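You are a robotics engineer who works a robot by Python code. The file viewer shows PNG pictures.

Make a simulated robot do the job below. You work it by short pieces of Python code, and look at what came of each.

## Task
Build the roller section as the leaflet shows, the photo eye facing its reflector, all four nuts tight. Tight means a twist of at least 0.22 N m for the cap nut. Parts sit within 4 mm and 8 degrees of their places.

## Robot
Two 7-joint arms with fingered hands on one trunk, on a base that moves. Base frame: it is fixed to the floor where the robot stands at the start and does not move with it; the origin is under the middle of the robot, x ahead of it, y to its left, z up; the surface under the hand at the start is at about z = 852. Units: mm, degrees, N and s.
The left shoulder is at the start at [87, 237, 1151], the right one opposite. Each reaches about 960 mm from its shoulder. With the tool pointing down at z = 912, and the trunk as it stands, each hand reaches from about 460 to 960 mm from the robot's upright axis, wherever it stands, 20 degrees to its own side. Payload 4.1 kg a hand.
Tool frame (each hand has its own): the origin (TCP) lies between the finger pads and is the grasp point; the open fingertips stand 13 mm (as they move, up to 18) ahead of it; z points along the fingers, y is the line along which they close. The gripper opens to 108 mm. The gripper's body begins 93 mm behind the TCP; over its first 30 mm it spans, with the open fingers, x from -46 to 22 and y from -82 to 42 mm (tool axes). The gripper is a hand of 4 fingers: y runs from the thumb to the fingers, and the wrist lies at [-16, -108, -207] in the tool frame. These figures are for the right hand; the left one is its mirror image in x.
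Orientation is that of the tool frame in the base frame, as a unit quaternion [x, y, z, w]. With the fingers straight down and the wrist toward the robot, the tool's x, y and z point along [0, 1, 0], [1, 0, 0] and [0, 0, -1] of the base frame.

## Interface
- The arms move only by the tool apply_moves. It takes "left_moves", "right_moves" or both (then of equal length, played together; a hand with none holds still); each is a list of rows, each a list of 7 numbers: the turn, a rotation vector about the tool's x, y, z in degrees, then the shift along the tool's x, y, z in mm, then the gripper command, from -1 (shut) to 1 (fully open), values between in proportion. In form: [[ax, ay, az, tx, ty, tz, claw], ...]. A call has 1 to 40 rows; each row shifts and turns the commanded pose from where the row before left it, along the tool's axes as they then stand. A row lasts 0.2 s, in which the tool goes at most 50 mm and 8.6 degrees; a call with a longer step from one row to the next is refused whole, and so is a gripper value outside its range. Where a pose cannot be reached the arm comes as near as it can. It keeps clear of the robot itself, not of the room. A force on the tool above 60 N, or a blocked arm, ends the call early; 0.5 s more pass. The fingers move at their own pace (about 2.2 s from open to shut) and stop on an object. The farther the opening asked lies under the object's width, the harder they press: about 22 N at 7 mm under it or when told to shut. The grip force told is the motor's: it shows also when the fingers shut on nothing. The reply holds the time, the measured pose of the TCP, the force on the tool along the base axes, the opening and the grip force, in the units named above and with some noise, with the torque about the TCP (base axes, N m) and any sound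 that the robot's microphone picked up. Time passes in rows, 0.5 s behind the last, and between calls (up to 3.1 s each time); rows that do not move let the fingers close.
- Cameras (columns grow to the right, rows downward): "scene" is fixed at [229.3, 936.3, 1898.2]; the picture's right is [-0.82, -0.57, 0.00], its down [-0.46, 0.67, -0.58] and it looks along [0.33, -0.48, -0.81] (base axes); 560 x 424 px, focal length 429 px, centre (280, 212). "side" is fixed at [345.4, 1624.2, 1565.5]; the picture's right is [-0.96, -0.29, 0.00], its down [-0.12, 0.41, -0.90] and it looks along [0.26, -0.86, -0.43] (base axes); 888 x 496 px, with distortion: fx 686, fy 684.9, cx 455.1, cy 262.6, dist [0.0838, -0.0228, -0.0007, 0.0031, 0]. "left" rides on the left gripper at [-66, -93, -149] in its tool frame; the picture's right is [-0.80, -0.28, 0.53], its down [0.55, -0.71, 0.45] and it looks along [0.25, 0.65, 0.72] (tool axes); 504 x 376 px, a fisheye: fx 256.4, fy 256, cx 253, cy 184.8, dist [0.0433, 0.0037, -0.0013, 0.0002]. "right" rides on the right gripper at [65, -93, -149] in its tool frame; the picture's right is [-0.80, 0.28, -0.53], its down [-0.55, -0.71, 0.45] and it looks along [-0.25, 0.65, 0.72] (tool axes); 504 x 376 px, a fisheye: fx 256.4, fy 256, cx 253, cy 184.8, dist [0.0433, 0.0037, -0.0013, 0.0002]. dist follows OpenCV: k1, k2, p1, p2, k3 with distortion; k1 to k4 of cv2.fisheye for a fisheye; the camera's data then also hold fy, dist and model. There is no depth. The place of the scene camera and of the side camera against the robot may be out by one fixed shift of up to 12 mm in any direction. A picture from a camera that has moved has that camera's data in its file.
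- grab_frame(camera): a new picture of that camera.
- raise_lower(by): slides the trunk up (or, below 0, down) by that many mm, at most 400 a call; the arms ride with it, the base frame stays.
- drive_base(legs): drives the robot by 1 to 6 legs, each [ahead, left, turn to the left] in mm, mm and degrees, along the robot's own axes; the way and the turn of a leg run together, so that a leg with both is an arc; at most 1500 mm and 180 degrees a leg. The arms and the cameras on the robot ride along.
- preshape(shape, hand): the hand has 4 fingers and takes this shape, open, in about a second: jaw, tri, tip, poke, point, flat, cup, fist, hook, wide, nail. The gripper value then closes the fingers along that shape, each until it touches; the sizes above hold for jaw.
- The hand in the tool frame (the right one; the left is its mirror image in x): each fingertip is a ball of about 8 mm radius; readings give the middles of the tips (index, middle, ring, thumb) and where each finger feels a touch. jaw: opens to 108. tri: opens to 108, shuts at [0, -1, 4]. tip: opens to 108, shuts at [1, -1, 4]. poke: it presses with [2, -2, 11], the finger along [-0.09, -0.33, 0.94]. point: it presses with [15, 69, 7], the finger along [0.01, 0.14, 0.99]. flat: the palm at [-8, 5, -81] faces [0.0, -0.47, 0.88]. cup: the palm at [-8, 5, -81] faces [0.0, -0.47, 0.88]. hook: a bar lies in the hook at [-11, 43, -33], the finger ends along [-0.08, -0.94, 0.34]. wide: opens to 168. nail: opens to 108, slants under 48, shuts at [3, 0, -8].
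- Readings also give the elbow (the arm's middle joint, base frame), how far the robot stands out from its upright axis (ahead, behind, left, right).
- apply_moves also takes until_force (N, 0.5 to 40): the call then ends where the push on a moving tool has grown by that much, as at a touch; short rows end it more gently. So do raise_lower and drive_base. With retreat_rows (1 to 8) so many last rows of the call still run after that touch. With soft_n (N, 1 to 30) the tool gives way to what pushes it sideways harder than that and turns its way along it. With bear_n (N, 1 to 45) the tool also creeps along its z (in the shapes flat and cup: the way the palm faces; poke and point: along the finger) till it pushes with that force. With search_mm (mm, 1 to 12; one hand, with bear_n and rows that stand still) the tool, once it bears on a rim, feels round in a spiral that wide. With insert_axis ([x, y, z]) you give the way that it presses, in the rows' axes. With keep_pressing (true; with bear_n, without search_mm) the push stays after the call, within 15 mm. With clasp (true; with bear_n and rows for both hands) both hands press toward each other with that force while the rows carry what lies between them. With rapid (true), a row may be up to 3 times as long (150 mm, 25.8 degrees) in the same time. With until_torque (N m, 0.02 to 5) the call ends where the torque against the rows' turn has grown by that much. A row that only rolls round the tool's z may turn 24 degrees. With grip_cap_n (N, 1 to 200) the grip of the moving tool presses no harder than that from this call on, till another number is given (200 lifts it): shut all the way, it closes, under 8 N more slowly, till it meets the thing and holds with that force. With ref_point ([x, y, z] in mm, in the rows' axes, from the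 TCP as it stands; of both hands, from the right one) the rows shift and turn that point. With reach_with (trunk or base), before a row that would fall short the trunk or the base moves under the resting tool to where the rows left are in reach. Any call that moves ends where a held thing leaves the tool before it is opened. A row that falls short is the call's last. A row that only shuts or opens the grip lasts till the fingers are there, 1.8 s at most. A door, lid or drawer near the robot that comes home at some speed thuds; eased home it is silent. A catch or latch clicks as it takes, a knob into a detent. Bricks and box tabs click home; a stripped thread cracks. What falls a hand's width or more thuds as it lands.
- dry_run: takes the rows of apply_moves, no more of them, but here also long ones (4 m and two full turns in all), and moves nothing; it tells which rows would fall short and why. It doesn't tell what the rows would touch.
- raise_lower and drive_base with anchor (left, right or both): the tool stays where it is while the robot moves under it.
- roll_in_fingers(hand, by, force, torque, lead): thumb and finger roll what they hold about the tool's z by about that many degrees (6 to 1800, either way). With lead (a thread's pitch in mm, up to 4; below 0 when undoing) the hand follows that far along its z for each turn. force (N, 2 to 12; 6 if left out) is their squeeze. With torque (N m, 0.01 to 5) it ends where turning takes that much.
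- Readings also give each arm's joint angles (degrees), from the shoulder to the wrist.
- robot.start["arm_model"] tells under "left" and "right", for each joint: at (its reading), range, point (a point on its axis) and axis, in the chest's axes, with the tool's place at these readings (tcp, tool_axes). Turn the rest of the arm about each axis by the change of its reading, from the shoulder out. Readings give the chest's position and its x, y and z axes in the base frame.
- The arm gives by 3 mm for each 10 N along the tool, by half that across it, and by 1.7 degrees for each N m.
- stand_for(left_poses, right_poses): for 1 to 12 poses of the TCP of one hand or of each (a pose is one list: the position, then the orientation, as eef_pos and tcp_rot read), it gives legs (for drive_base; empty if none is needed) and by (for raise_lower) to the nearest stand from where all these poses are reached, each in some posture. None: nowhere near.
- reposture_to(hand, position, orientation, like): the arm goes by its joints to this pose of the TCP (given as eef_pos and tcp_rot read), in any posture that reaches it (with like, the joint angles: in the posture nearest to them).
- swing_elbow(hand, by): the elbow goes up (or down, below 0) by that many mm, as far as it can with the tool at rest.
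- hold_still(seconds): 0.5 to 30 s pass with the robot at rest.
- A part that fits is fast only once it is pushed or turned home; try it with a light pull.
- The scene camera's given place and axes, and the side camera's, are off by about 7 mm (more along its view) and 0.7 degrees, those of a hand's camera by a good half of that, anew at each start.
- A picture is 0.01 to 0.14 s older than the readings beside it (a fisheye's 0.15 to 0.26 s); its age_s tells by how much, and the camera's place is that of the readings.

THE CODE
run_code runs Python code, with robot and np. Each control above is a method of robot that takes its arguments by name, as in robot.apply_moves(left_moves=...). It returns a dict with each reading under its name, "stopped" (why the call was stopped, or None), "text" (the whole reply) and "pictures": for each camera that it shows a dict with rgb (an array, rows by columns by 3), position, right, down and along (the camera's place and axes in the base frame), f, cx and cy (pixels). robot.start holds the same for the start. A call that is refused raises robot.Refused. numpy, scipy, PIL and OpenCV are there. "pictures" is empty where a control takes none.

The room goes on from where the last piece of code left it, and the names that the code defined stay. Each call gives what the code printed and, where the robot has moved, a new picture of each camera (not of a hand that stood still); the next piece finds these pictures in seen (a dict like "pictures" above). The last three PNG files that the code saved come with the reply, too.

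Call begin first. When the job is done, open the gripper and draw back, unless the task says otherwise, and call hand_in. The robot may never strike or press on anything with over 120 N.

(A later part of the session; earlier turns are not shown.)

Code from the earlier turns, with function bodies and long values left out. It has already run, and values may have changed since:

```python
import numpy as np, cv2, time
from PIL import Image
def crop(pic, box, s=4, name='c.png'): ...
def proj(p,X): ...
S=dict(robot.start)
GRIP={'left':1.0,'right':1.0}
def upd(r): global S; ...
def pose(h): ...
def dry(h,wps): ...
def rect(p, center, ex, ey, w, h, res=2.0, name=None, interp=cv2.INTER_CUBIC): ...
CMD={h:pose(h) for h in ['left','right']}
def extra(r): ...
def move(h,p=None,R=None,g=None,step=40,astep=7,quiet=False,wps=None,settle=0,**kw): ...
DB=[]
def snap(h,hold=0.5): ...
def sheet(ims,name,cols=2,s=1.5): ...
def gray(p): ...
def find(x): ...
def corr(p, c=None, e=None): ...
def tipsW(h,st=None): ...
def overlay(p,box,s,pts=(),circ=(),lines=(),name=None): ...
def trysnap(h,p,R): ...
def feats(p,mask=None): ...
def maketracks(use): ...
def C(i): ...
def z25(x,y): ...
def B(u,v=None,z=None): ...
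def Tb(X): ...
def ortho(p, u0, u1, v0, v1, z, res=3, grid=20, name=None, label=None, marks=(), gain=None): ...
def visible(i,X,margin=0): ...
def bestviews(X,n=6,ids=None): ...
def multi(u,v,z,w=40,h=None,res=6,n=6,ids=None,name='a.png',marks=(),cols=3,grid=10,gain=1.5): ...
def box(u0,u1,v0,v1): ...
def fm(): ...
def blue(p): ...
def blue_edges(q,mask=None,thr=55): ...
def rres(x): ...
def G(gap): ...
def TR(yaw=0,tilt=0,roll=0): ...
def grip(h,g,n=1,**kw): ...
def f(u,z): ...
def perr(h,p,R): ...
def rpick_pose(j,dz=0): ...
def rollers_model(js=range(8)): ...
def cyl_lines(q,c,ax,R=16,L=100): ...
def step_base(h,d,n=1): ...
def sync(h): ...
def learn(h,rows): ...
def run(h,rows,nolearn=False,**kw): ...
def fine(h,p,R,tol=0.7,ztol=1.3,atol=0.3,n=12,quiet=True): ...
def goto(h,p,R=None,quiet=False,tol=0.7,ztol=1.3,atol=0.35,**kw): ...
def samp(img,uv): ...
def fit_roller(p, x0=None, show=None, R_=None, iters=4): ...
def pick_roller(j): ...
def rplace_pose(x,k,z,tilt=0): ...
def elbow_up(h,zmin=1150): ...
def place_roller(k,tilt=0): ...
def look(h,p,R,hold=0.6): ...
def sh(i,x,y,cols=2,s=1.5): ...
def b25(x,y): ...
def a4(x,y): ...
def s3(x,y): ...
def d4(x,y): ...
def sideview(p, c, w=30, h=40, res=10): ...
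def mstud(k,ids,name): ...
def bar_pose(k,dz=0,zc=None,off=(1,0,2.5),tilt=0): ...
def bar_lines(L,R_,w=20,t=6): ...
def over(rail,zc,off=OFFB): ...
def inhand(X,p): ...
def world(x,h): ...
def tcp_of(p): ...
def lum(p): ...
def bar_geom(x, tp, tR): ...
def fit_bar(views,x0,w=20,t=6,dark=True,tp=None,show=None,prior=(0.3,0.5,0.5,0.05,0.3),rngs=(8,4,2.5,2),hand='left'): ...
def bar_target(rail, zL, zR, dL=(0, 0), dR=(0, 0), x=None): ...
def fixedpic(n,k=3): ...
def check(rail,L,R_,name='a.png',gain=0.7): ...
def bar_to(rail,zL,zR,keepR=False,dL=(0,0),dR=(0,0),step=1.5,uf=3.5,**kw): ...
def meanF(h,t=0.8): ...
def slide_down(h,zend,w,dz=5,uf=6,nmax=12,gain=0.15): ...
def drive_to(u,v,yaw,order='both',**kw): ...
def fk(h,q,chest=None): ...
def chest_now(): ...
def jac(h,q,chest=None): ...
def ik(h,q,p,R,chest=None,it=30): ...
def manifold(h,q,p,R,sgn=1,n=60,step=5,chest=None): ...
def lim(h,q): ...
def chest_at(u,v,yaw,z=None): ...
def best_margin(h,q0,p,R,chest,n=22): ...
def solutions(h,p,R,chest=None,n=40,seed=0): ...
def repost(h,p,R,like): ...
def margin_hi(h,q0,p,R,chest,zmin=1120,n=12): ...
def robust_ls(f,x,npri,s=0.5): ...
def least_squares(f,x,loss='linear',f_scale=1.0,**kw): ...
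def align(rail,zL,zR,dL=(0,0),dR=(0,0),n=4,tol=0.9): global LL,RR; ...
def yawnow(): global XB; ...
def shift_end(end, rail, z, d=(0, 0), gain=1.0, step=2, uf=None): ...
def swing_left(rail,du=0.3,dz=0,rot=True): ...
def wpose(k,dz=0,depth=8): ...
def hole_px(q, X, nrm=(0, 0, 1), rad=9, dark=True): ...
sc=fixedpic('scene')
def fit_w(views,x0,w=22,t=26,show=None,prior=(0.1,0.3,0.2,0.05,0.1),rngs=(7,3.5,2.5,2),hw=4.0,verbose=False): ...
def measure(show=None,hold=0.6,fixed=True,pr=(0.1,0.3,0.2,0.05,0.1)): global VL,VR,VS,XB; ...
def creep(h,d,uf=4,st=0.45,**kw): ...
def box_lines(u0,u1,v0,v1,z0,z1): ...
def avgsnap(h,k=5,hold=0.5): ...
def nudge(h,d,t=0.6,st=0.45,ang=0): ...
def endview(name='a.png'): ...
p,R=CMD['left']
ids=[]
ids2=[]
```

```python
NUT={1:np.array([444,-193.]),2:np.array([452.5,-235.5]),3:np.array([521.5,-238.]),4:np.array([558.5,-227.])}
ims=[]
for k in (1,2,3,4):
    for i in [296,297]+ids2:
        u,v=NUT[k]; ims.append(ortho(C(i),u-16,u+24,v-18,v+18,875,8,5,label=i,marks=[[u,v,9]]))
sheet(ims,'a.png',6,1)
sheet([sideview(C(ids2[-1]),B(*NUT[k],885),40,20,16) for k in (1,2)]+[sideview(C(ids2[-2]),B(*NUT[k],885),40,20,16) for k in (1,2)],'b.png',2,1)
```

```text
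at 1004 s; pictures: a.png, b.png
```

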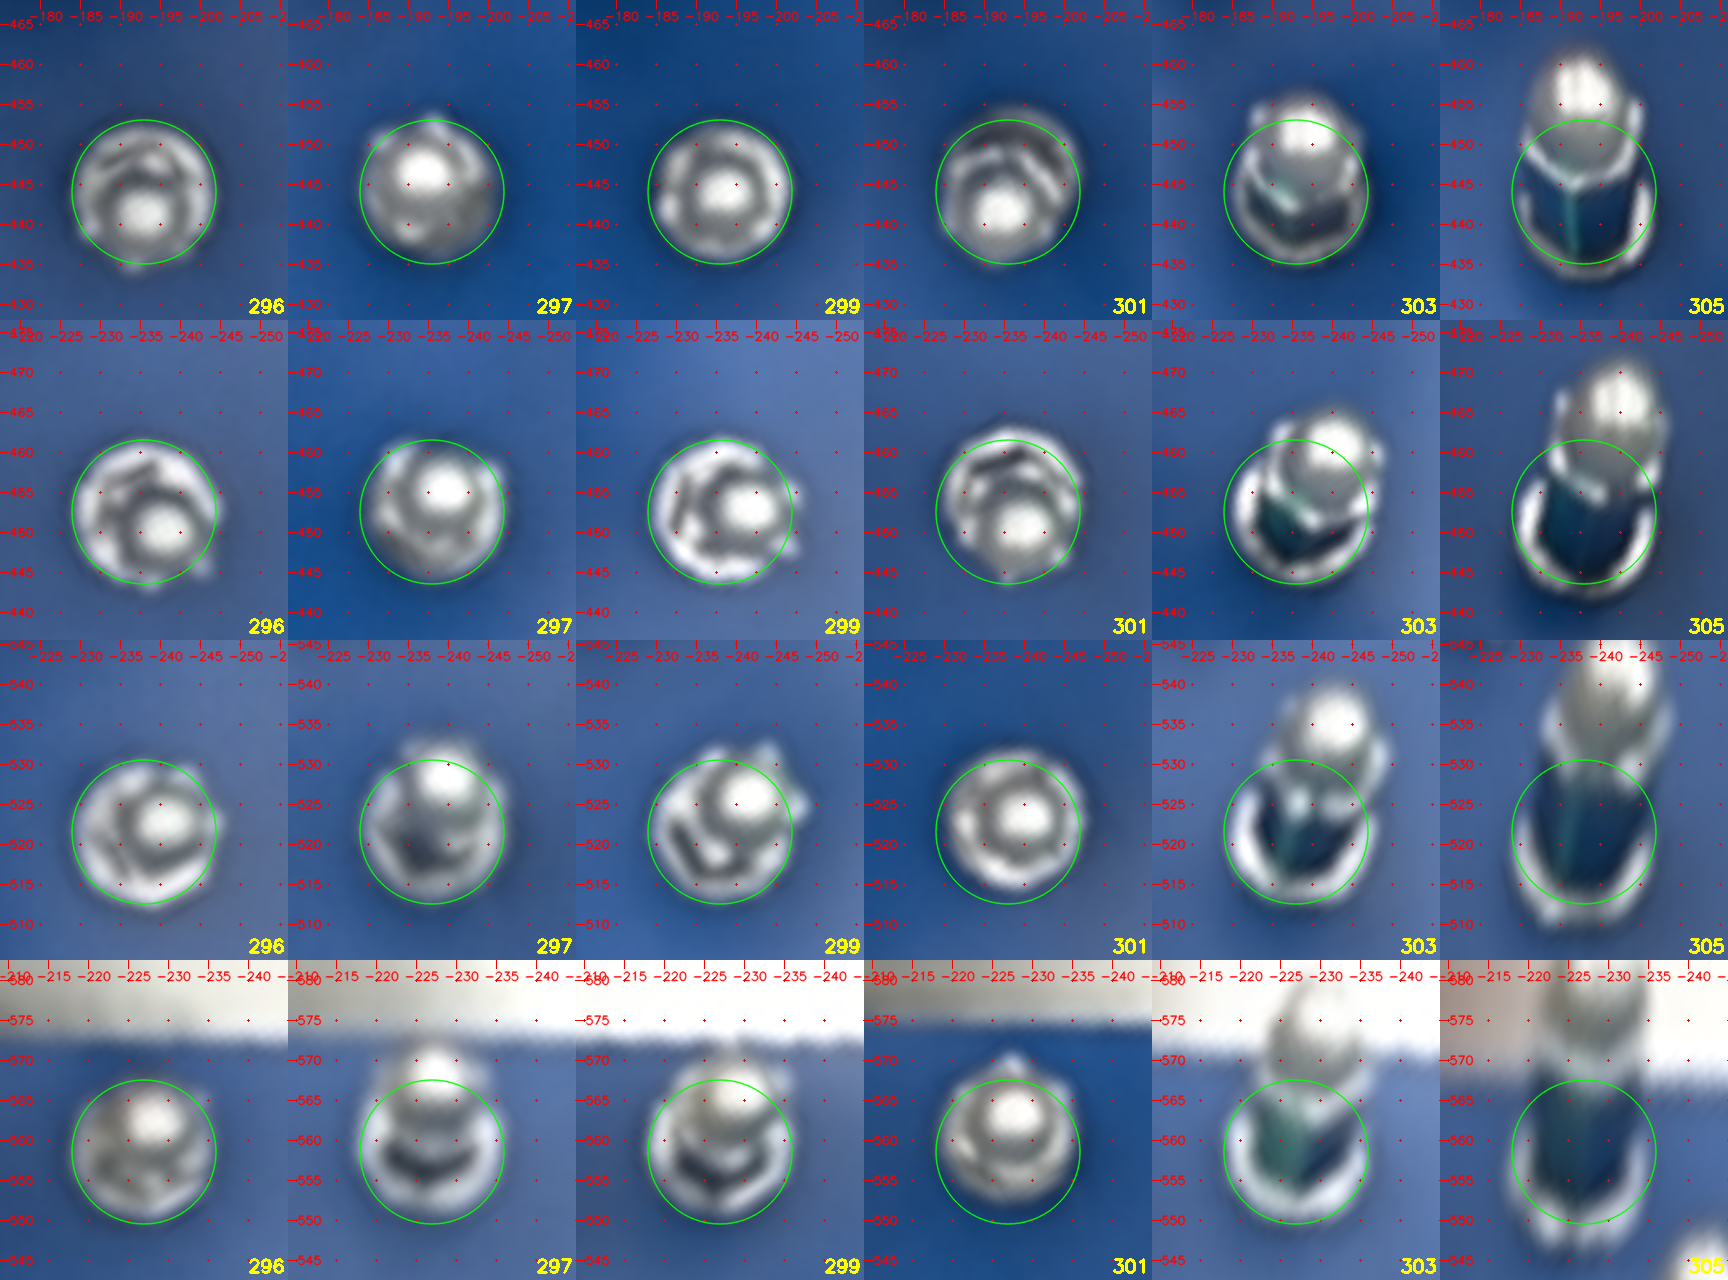

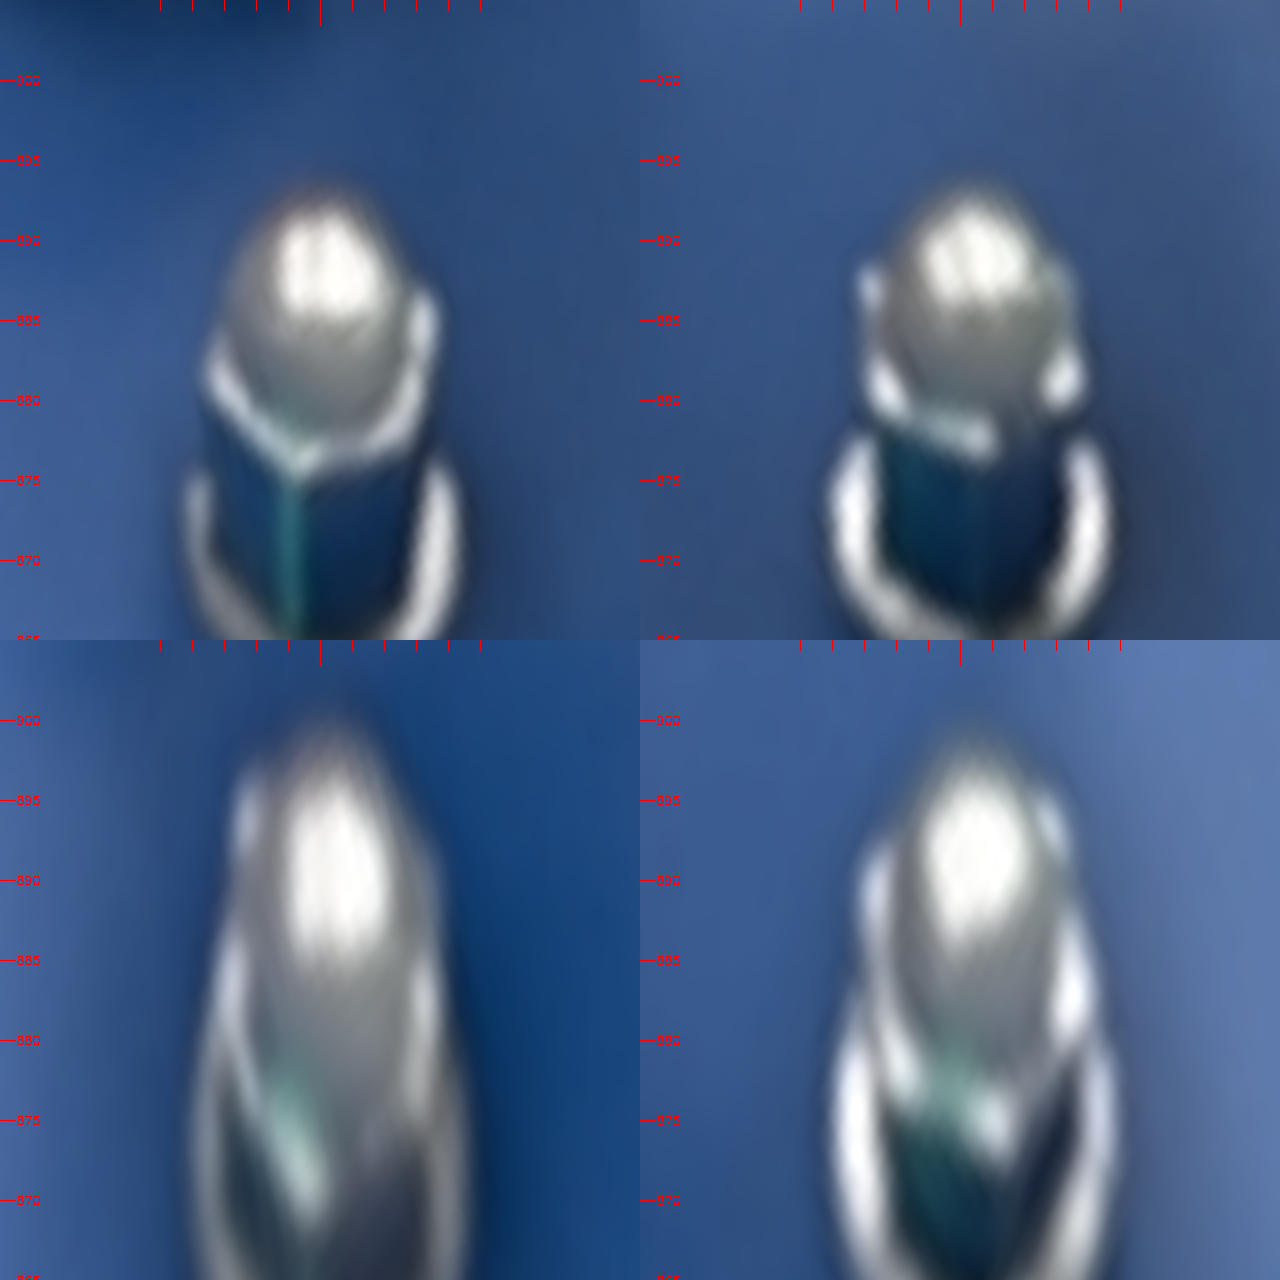

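```python
move('right',wps=[(B(500,-250,985),TR(0,-20)),(B(500,-170,1040),TR(0,0))])
print(S['right_joint angles'])
for shp in ('nail','tip'):
    r=upd(robot.preshape(shape=shp,hand='right')); GRIP['right']=1; print(shp,S['right_fingertips'],extra(r))
    for gap in (30,24,13,0):
        run('right',[[0,0,0,0,0,0,float(G(gap))]]*2); print(gap,S['right_finger_gap'],S['right_fingertips'])
grip('right',G(26),2)
print(dry('left',[(B(520,40,1020),TR(-20,-10))]))
```

```text
right t=1006.0 pos=[ 472.1 -236.9 1040. ] eul=[-0.05 -0.41 -7.87] F=[-0.1, -0.1, -0.6] T=[-0.01, -0.02, 0.01] gap=0.0 gf=0.1 elb=[  61. -407. 1271.] stop=None 
[43.1, 77.5, -55.2, 120.7, 44.3, -60.3, 64.4]
nail [[1.3, 57.8, 3.4], [-10.4, -5.1, -52.3], [-26.8, -8.9, -59.9], [-7.9, -56.7, 2.4]] 
30 30.0 [[2.5, 23.1, -7.0], [-9.4, -4.8, -51.0], [-27.2, -7.7, -58.6], [0.2, -22.2, -8.8]]
24 23.6 [[1.8, 19.6, -7.5], [-9.4, -4.8, -51.0], [-27.0, -8.0, -59.9], [0.1, -19.6, -9.1]]
13 13.7 [[2.0, 15.4, -6.2], [-9.4, -4.8, -51.0], [-27.0, -8.0, -59.9], [1.3, -14.6, -9.3]]
0 0.1 [[4.3, 4.3, -7.9], [-8.9, -4.0, -56.2], [-26.5, -6.6, -63.7], [4.1, -6.0, -10.1]]
tip [[0.3, 57.0, 3.5], [-9.1, -4.1, -52.5], [-27.6, -7.5, -59.9], [-7.6, -56.1, 3.1]] 
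30 30.5 [[0.9, 22.1, 4.2], [-9.7, -4.0, -50.9], [-27.6, -6.9, -60.2], [-1.3, -23.2, 3.0]]
24 24.3 [[0.0, 18.3, 3.6], [-10.0, -4.4, -50.6], [-27.1, -7.8, -60.2], [-0.4, -19.6, 2.6]]
13 11.4 [[1.6, 12.9, 5.2], [-9.3, -3.5, -51.2], [-27.5, -7.8, -58.7], [0.2, -14.3, 3.2]]
0 0.0 [[2.1, 3.0, 4.5], [-9.5, -3.5, -56.2], [-26.5, -8.7, -64.0], [1.2, -6.7, 3.1]]
right t=1020.5 pos=[ 472.5 -236.7 1039.9] eul=[-0.14 -0.33 -7.86] F=[-0.6, 0.9, -0.9] T=[-0.02, 0.02, -0.03] gap=24.6 gf=0.1 elb=[  60. -409. 1274.] stop=None [[-0.5, 20.3, 4.4], [-9.5, -4.6, -51.5], [-28.0, -7.2, -59.8], [-1.4, -21.4, 2.4]] 
every row is in reach
left fingertips at the last pose, as now bent (base frame): [[538.0, -51.0, 1021.0], [547.0, -36.0, 1021.0], [556.0, -18.0, 1025.0], [499.0, -18.0, 1013.0]]
at 1021 s; pictures: scene, right, side
```

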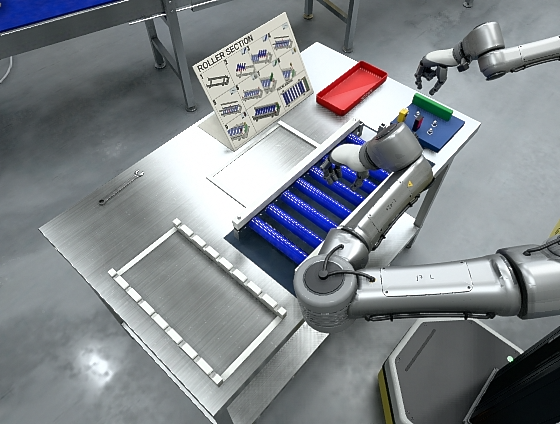

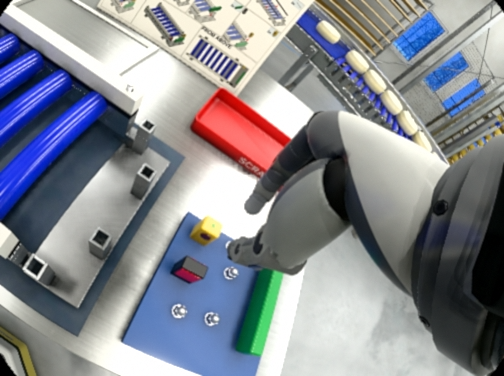

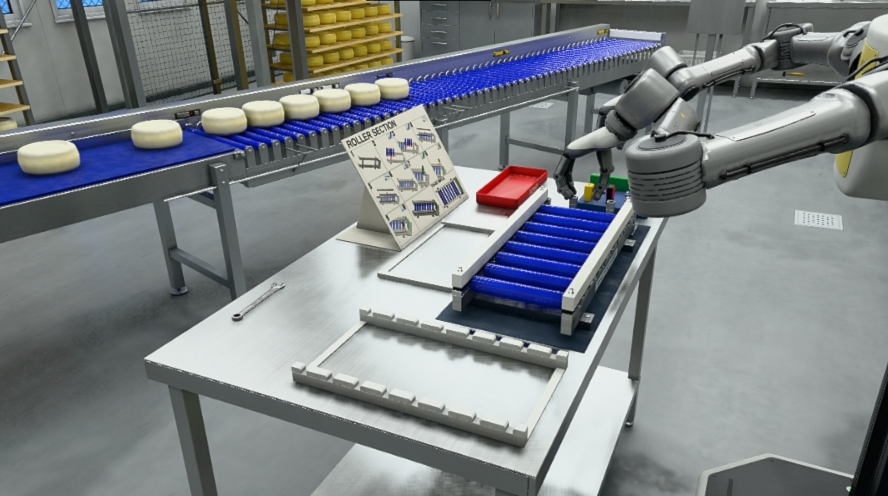

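```python
r=upd(robot.preshape(shape='fist',hand='left')); GRIP['left']=1
move('left',B(520,330,1120),TR(0,0),quiet=True)
NUT={1:np.array([444.0,-193.0]),2:np.array([452.7,-235.6]),3:np.array([521.6,-237.8]),4:np.array([558.8,-227.2])}
PIN=np.array([0.8,-0.8,0]); ZP=873
def npose(k,yaw,dz=0):
    R=TR(yaw,0); return B(*NUT[k],ZP+12.2+dz)-R.apply(PIN),R
p,R=npose(2,22,35); print(dry('right',[(p+[0,0,50],R),(p,R),(p-[0,0,36],R)]))
move('right',p+[0,0,50],R,g=G(22))
goto('right',p,R)
a=avgsnap('right',3); q=corr(a)
def nutlines(c,phi=0,ax=(0,0,1)):
    c=np.array(c,float); t=np.radians(np.arange(0,361,20)); h=np.radians(np.arange(0,361,60)+phi+30)
    ex,ey,ez=B(1,0,0),B(0,1,0),np.array([0,0,1.])
    ring=lambda r,z,t:c+r*(np.outer(np.cos(t),ex)+np.outer(np.sin(t),ey))+z*ez
    return [ring(8.5,1.2,t),ring(7.5,12.5,h)]
u=proj(q,B(*NUT[2],880)); x0,y0=int(u[0]-60),int(u[1]-70)
overlay(q,(x0,y0,x0+130,y0+120),8,lines=[(q,l,(0,255,0)) for l in nutlines(B(*NUT[2],ZP),22)],circ=[(q,t,8,(255,0,0)) for t in tipsW('right')[[0,3]]],name='a.png')
print(S['right_fingertips'],S['right_joint angles'])
```

```text
every row is in reach
right fingertips at the last pose, as now bent (base frame): [[437.0, -290.0, 880.0], [416.0, -304.0, 935.0], [416.0, -323.0, 944.0], [397.0, -301.0, 881.0]]
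right t=1024.8 pos=[ 417.2 -294.5  970.1] eul=[-0.23  0.11 14.38] F=[0.6, 0.0, 0.5] T=[0.0, 0.03, 0.01] gap=20.3 gf=0.0 elb=[   8. -420. 1304.] stop=None 
goto right True T [ 453.9  -235.91  920.2 ] err [-0.18 -0.11  0.  ] [ 0.25 -0.05 -0.08] elb [   9. -419. 1266.] gap 20.3 tries 5
[[-0.2, 19.0, 5.5], [-9.5, -4.6, -51.5], [-27.3, -8.2, -58.8], [-1.3, -19.4, 3.5]] [31.4, 81.5, -61.6, 110.8, 50.0, -29.0, 34.1]
at 1030 s; pictures: scene, right, left, side, a.png
```

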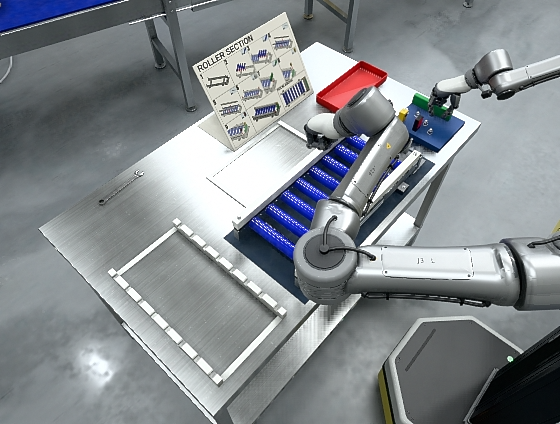

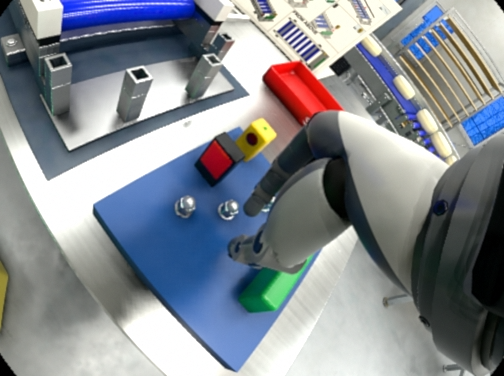

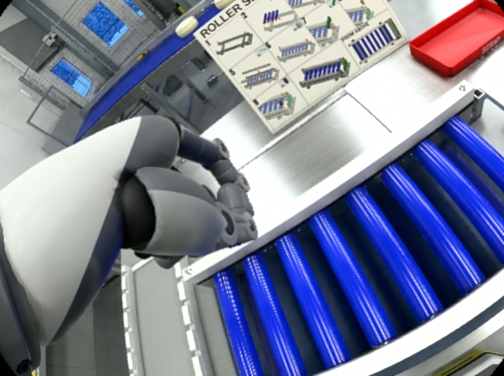

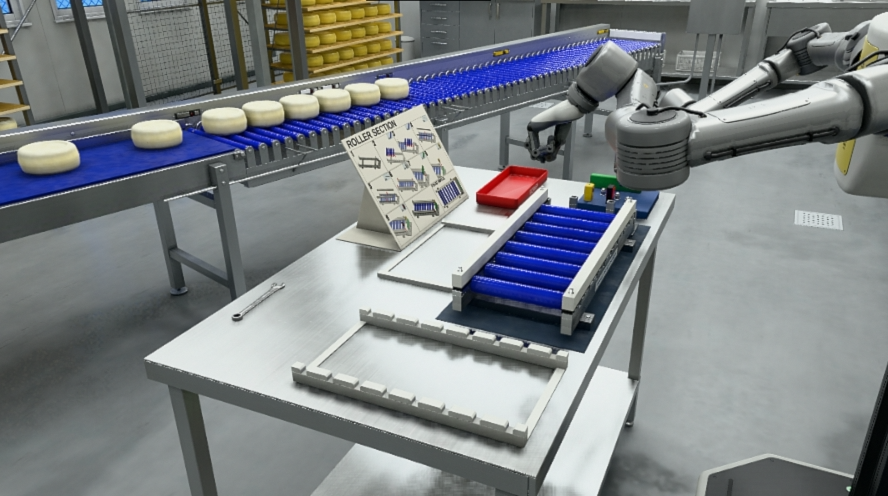

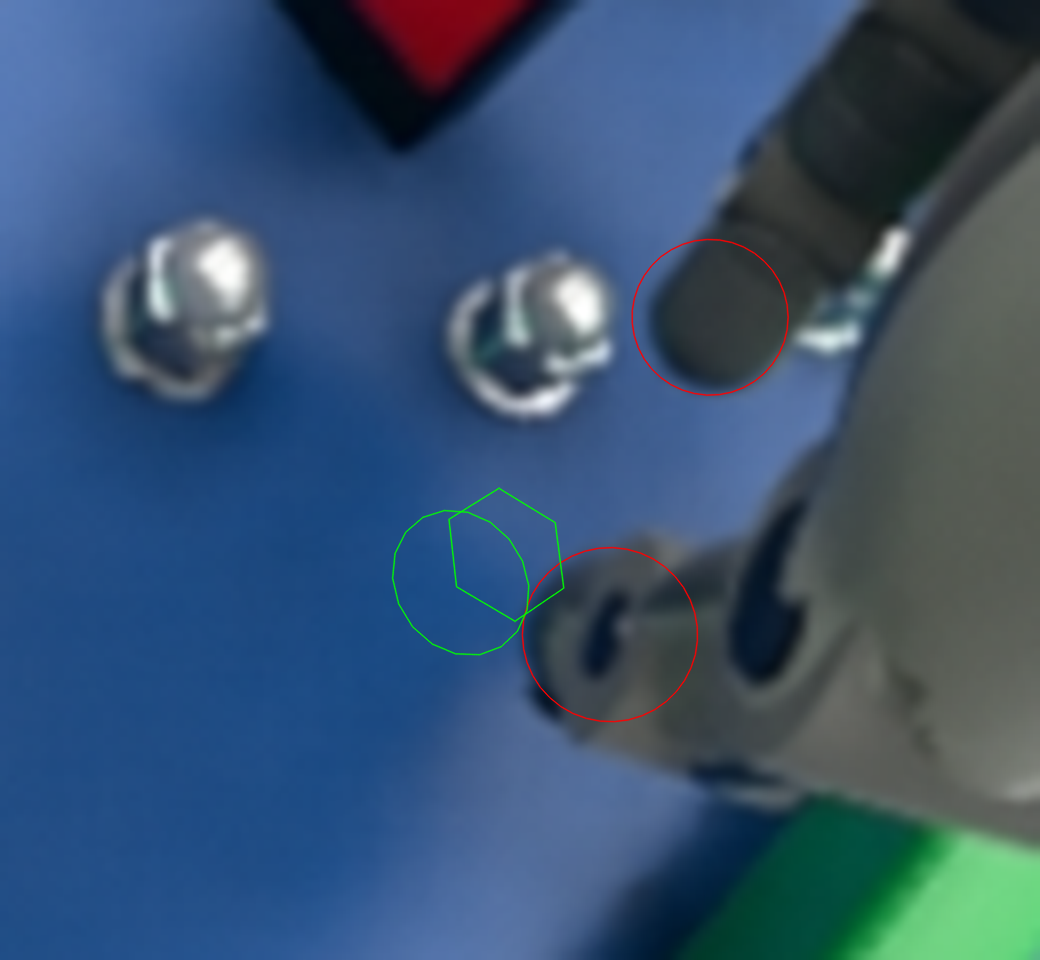

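```python
sc2=fixedpic('scene')
sheet([ortho(q,350,660,-350,30,875,2.6,20),ortho(q,350,660,-350,30,915,2.6,20,marks=[[402.7,-33,7],[628.5,-33,7]]),ortho(sc2,350,660,-350,30,875,2.6,20),ortho(sc,350,660,-350,30,875,2.6,20)],'a.png',2,1)
print(Tb(q['position']),NUT, S['robot x, y, heading'])
```

```text
[ 335.89 -217.21 1075.2 ] {1: array([ 444., -193.]), 2: array([ 452.7, -235.6]), 3: array([ 521.6, -237.8]), 4: array([ 558.8, -227.2])} [-98.4, 205.9, -7.5]
at 1030 s; pictures: a.png
```

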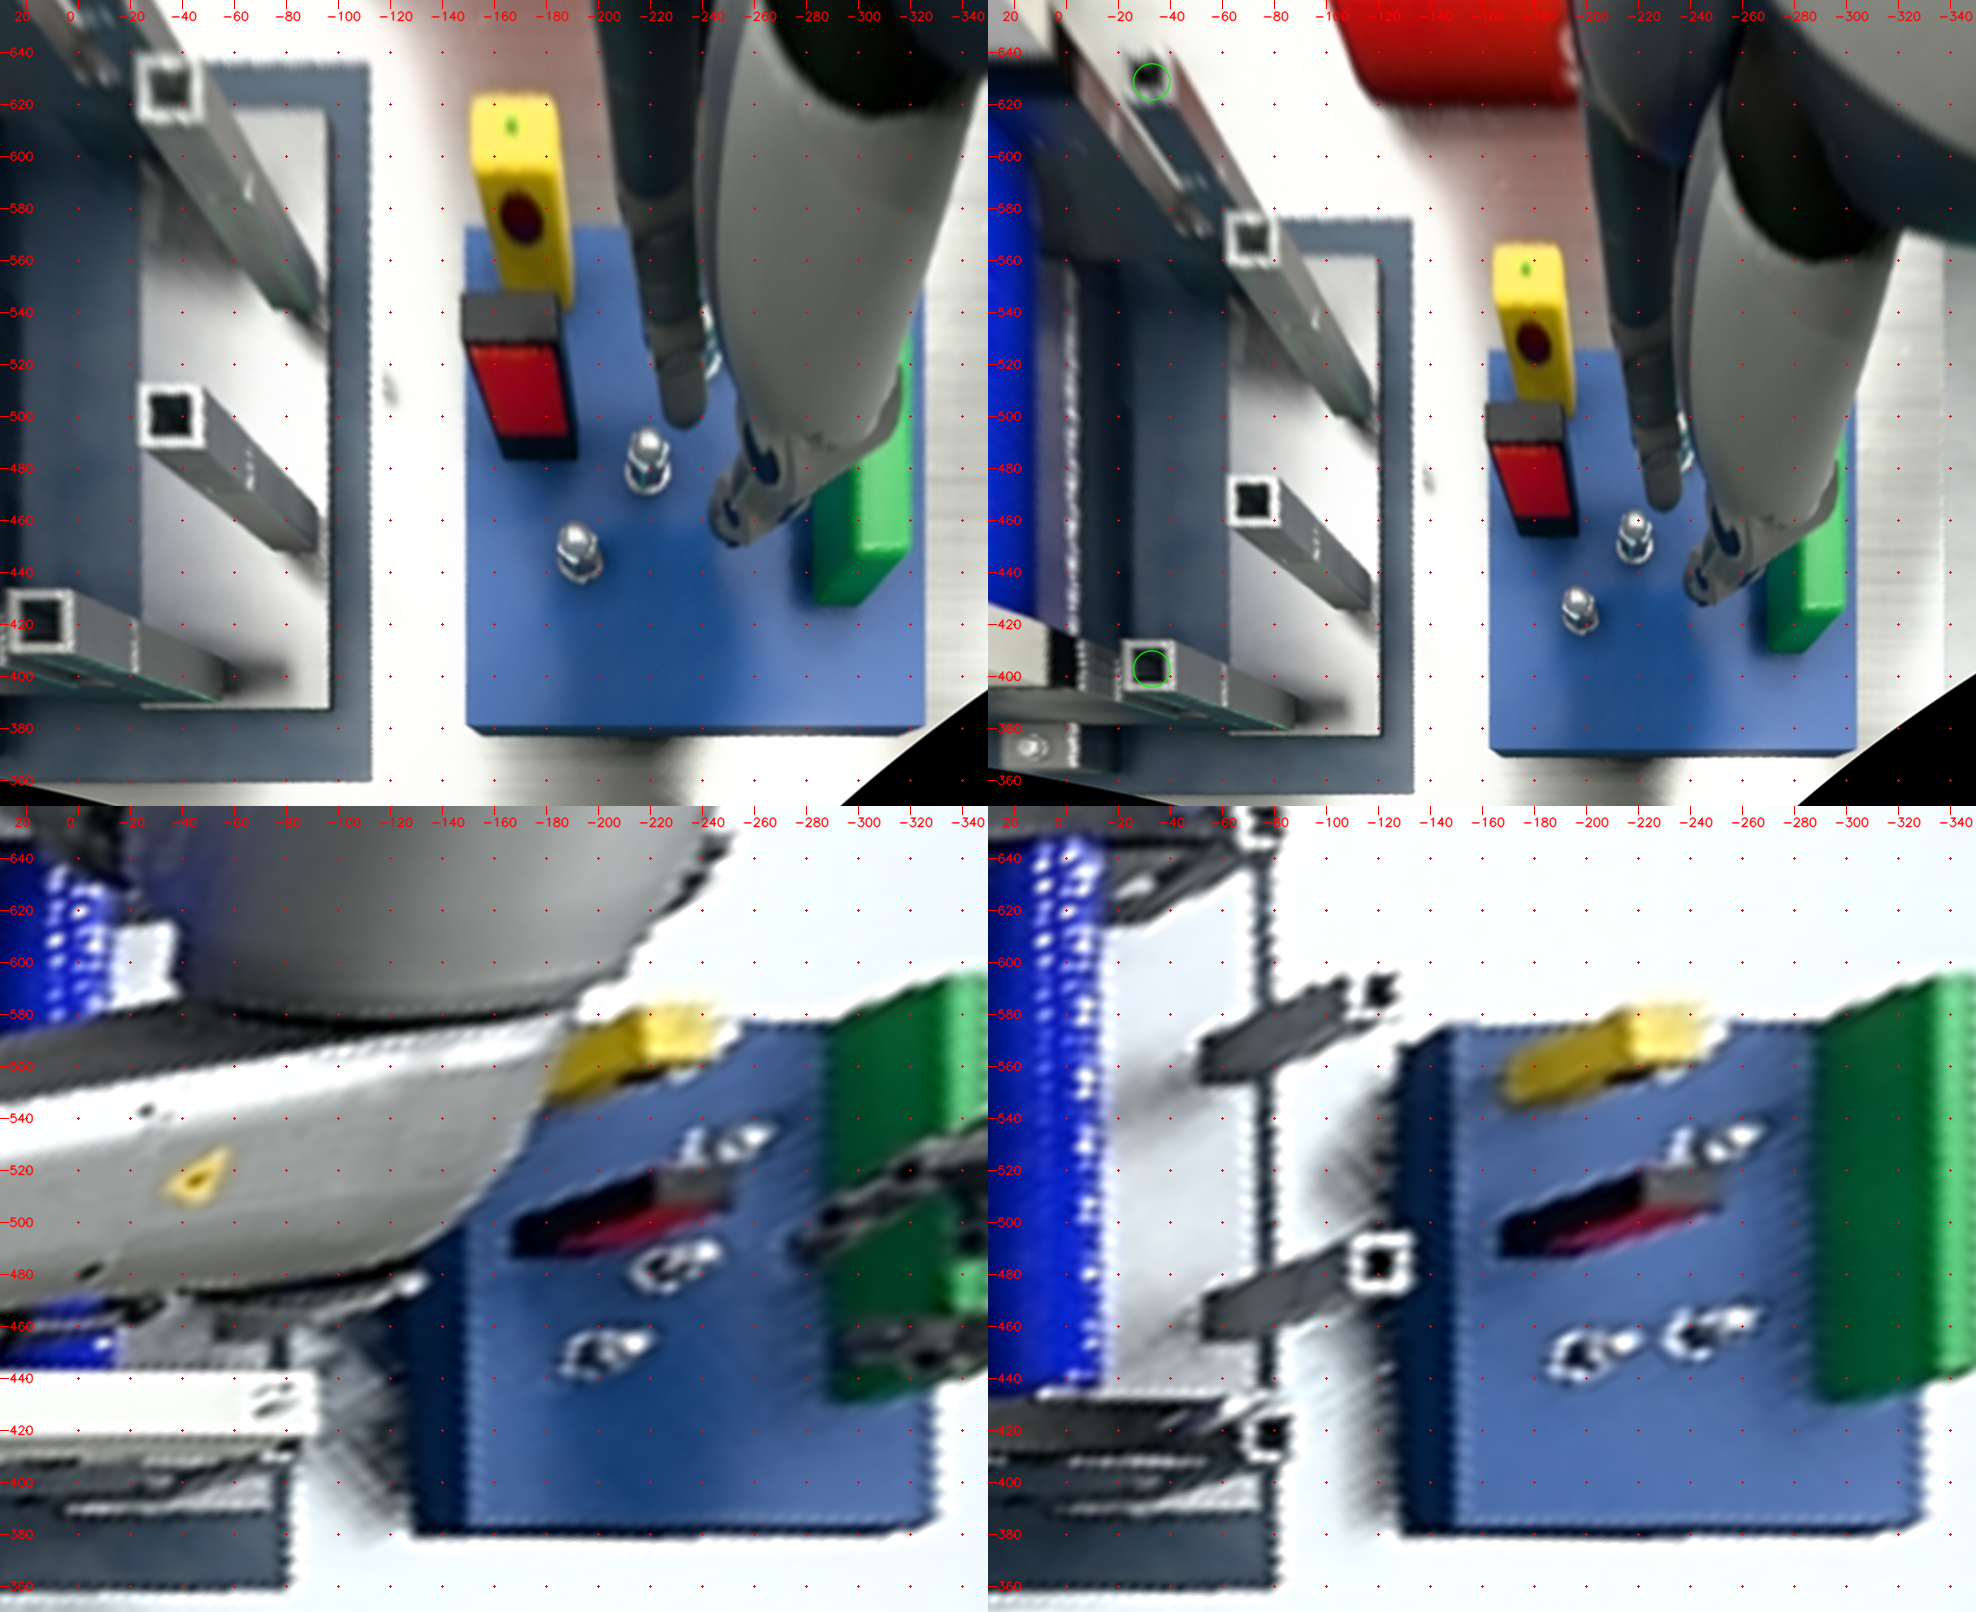

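```python
move('right',p+[0,0,60],R,step=20,quiet=True)
ids3=[]
for (u,v,z,yaw,tilt) in [(520,-280,965,0,20),(510,-250,960,0,-10)]:
    a=look('right',B(u,v,z),TR(yaw,tilt))
    if a:
        a=avgsnap('right',4,0); ids3.append(a['id']); print(Tb(C(a['id'])['position']),S['right_joint angles'])
NUT[2]=np.array([477.5,-219.])
ims=[]
for i in ids3:
    for k in (1,2,3,4):
        u,v=NUT[k]; ims.append(ortho(C(i),u-16,u+24,v-18,v+18,875,12,5,label=i,marks=[[u,v,8.5]]))
sheet(ims,'a.png',4,1)
```

```text
307 elb [ 109. -392. 1278.]
[ 477.55 -218.48 1143.79] [51.8, 72.2, -64.1, 91.2, 74.2, -60.2, 33.3]
309 elb [  14. -413. 1237.]
[ 382.69 -187.98 1092.88] [27.3, 77.0, -54.1, 108.5, 22.5, -38.1, 69.7]
at 1035 s; pictures: scene, right, side, a.png
```

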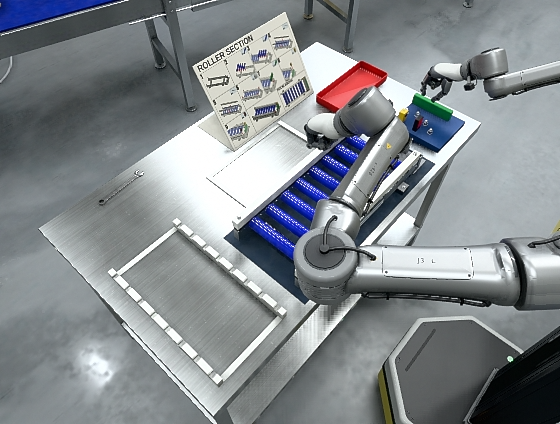

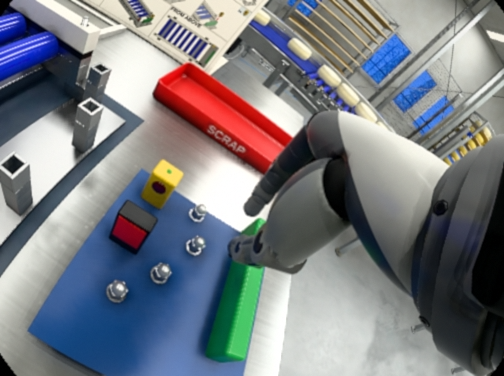

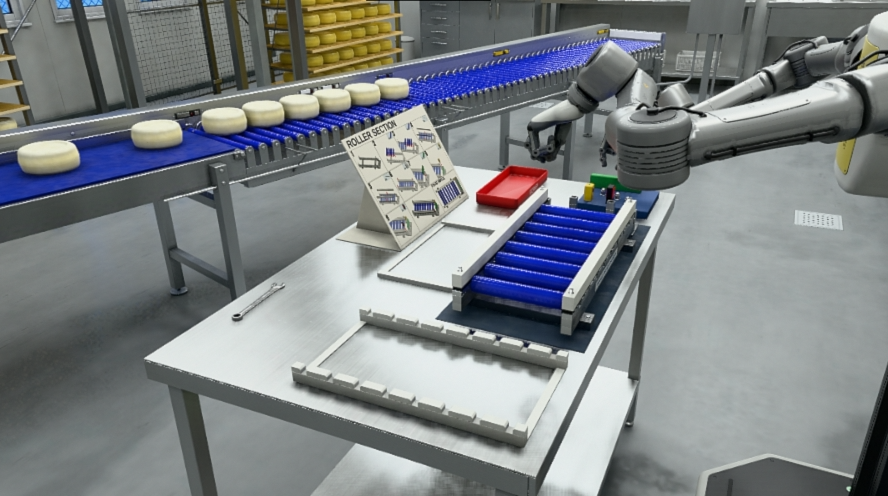

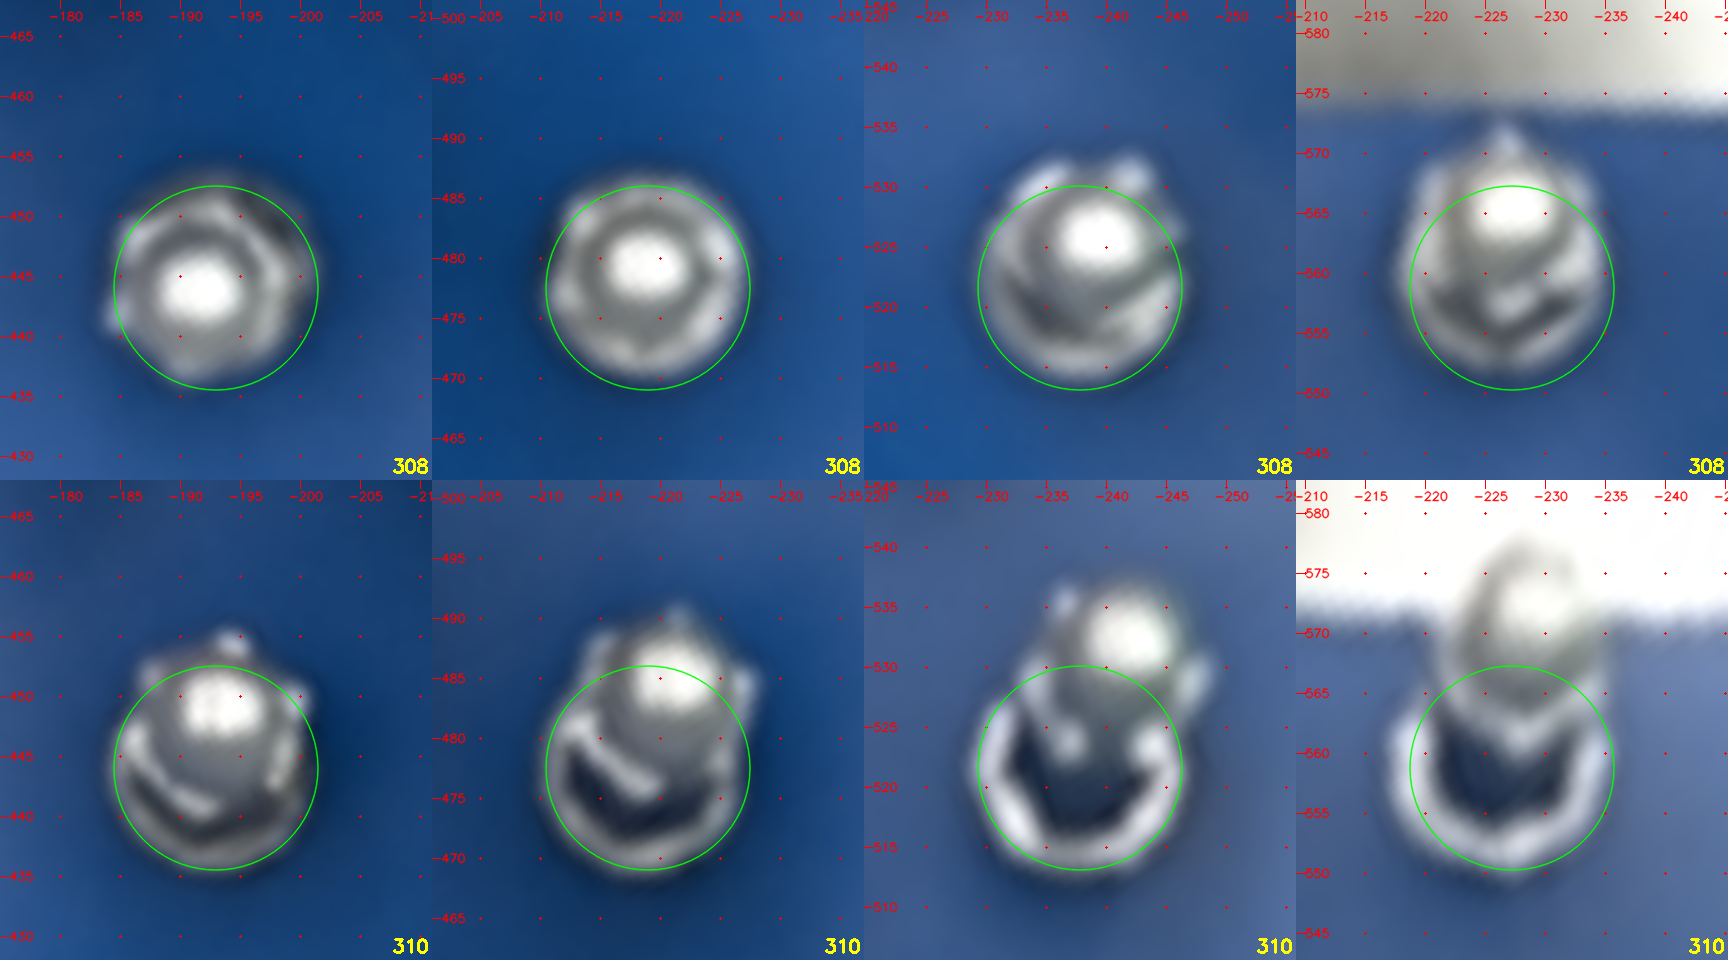

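```python
NUT[2]=np.array([477.5,-218.8])
move('right',wps=[(B(480,-150,1060),TR(0,0)),(B(402.7,10.5,1070),TR(0,0))])
wl=[(B(510,200,1090),TR(-40,-12)),(B(500,150,1060),TR(-70,-25))]
print(dry('left',wl))
move('left',wps=wl); print(S['left_joint angles'])
al=avgsnap('left',3); q=corr(al); print(Tb(q['position']))
pr,Rr=pose('right')
im=rect(q,pr+Rr.apply([0,0,-30]),Rr.apply([0,-1,0]),Rr.apply([0,0,1]),160,110,6).copy()
for y in range(-70,80,10):
    x=int((80-y)*6); cv2.line(im,(x,0),(x,12),(255,0,0),1); cv2.putText(im,str(y),(x-10,25),0,0.4,(255,0,0),1)
    for z in range(-80,25,10): cv2.circle(im,(x,int((z+85)*6)),1,(255,0,0),-1)
for z in range(-80,25,10): cv2.putText(im,str(z),(2,int((z+85)*6)+4),0,0.4,(255,0,0),1)
Image.fromarray(im).save('a.png')
```

```text
right t=1036.9 pos=[ 400.5  -44.  1069.5] eul=[-0.14 -0.33 -7.7 ] F=[0.3, -0.3, 0.1] T=[0.03, 0.02, 0.01] gap=20.3 gf=0.0 elb=[ 154. -355. 1231.] stop=None 
every row is in reach
left fingertips at the last pose, as now bent (base frame): [[509.0, 70.0, 1078.0], [518.0, 115.0, 1112.0], [533.0, 125.0, 1116.0], [509.0, 72.0, 1091.0]]
left t=1039.5 pos=[ 515.2   81.9 1059.7] eul=[ -0.06 -25.21 -77.63] F=[0.2, -0.7, 0.5] T=[0.0, 0.0, 0.01] gap=0.1 gf=0.1 elb=[ 363.  585. 1248.] stop=None 
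[65.5, 47.6, -76.7, 110.5, 57.3, -19.4, 19.0]
[ 392.06  255.95 1148.96]
at 1040 s; pictures: scene, right, left, side, a.png
```

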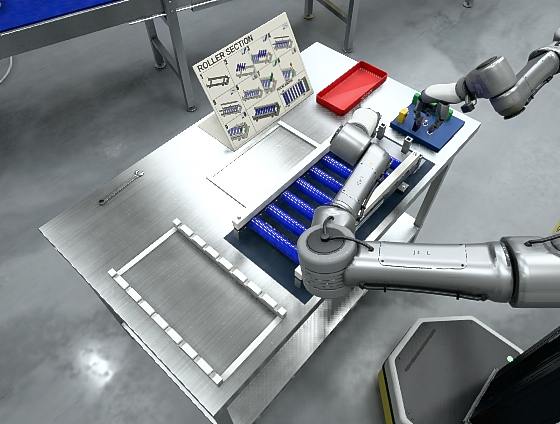

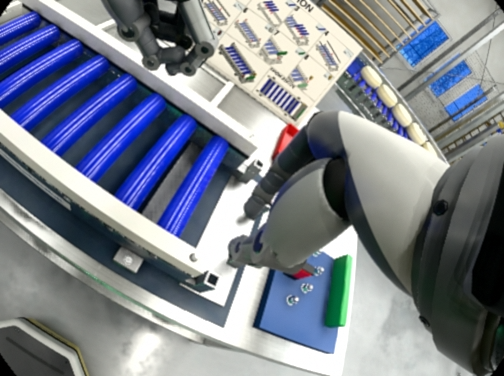

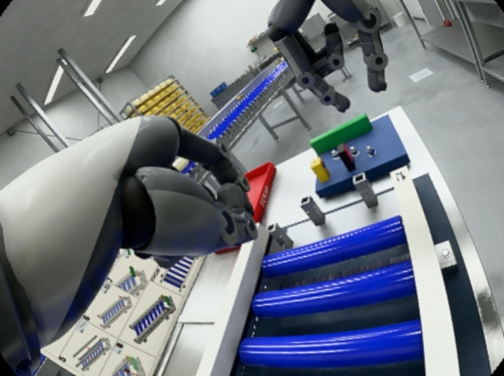

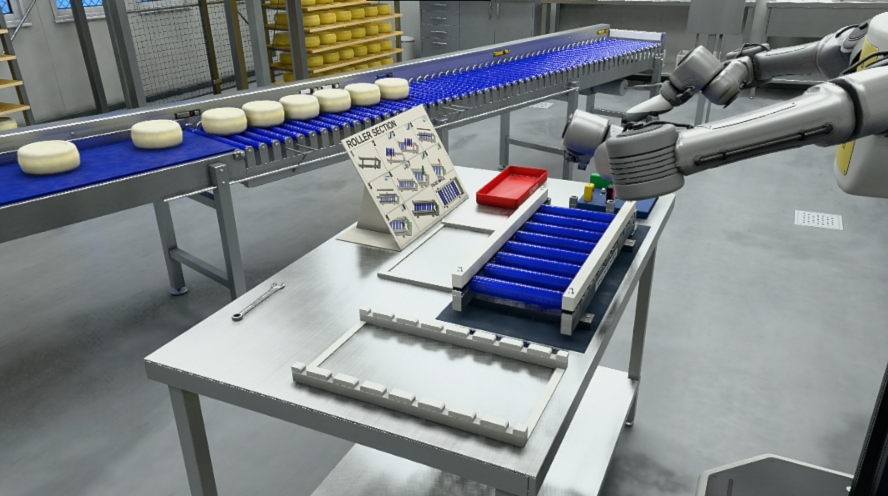

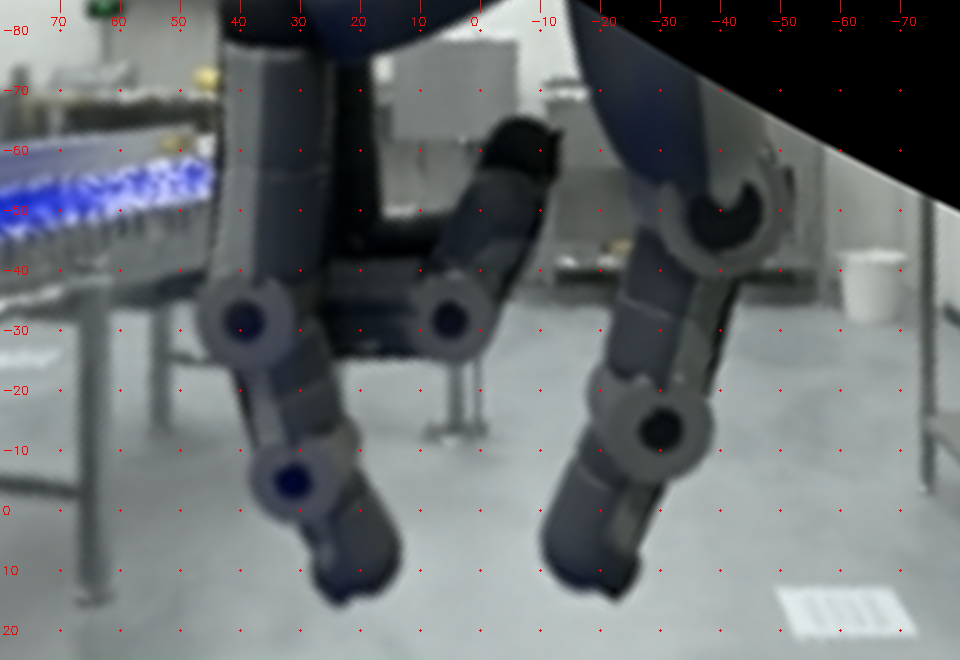

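```python
ZP=873.7
def npose(k,yaw,dz=0):
    R=TR(yaw,0); return B(*NUT[k],ZP+14+dz)-R.apply(PIN),R
def nutcheck(k,phi,name='a.png'):
    a=avgsnap('right',3); q=corr(a)
    u=proj(q,B(*NUT[k],880)); x0,y0=int(u[0]-45),int(u[1]-55)
    i1=overlay(q,(x0,y0,x0+100,y0+100),8,lines=[(q,l,(0,255,0)) for l in nutlines(B(*NUT[k],ZP),phi)],circ=[(q,t,8,(255,0,0)) for t in tipsW('right')[[0,3]]])
    uu,vv=NUT[k]; i2=ortho(q,uu-20,uu+20,vv-20,vv+20,875,20,5,marks=[[uu,vv,8.5]])
    sheet([i1,i2],name,2,1); return a
p,R=npose(2,-35,30); print(dry('right',[(B(460,-150,1040),TR(-20,0)),(p+[0,0,60],R),(p,R),(p-[0,0,32],R)]))
move('right',wps=[(B(460,-150,1040),TR(-20,0)),(p+[0,0,60],R)],g=G(21))
goto('right',p,R,step=15)
nutcheck(2,22); print(S['right_fingertips'],S['right_joint angles'])
```

```text
every row is in reach
right fingertips at the last pose, as now bent (base frame): [[458.0, -294.0, 880.0], [435.0, -285.0, 936.0], [420.0, -296.0, 944.0], [429.0, -269.0, 882.0]]
right t=1042.1 pos=[ 444.4 -282.3  977. ] eul=[ -0.36   0.03 -42.72] F=[-0.2, -0.6, -0.1] T=[0.02, -0.02, 0.01] gap=20.3 gf=0.1 elb=[  63. -400. 1234.] stop=None 
goto right True T [ 477.91 -219.45  916.6 ] err [-0.28 -0.44  1.1 ] [0.   0.   0.01] elb [  59. -387. 1200.] gap 20.3 tries 0
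[[-0.2, 19.0, 5.5], [-9.5, -4.6, -51.5], [-27.3, -8.2, -58.8], [-1.3, -19.4, 3.5]] [33.5, 67.7, -60.3, 112.5, 24.8, -74.4, 98.5]
at 1044 s; pictures: scene, right, side, a.png
```

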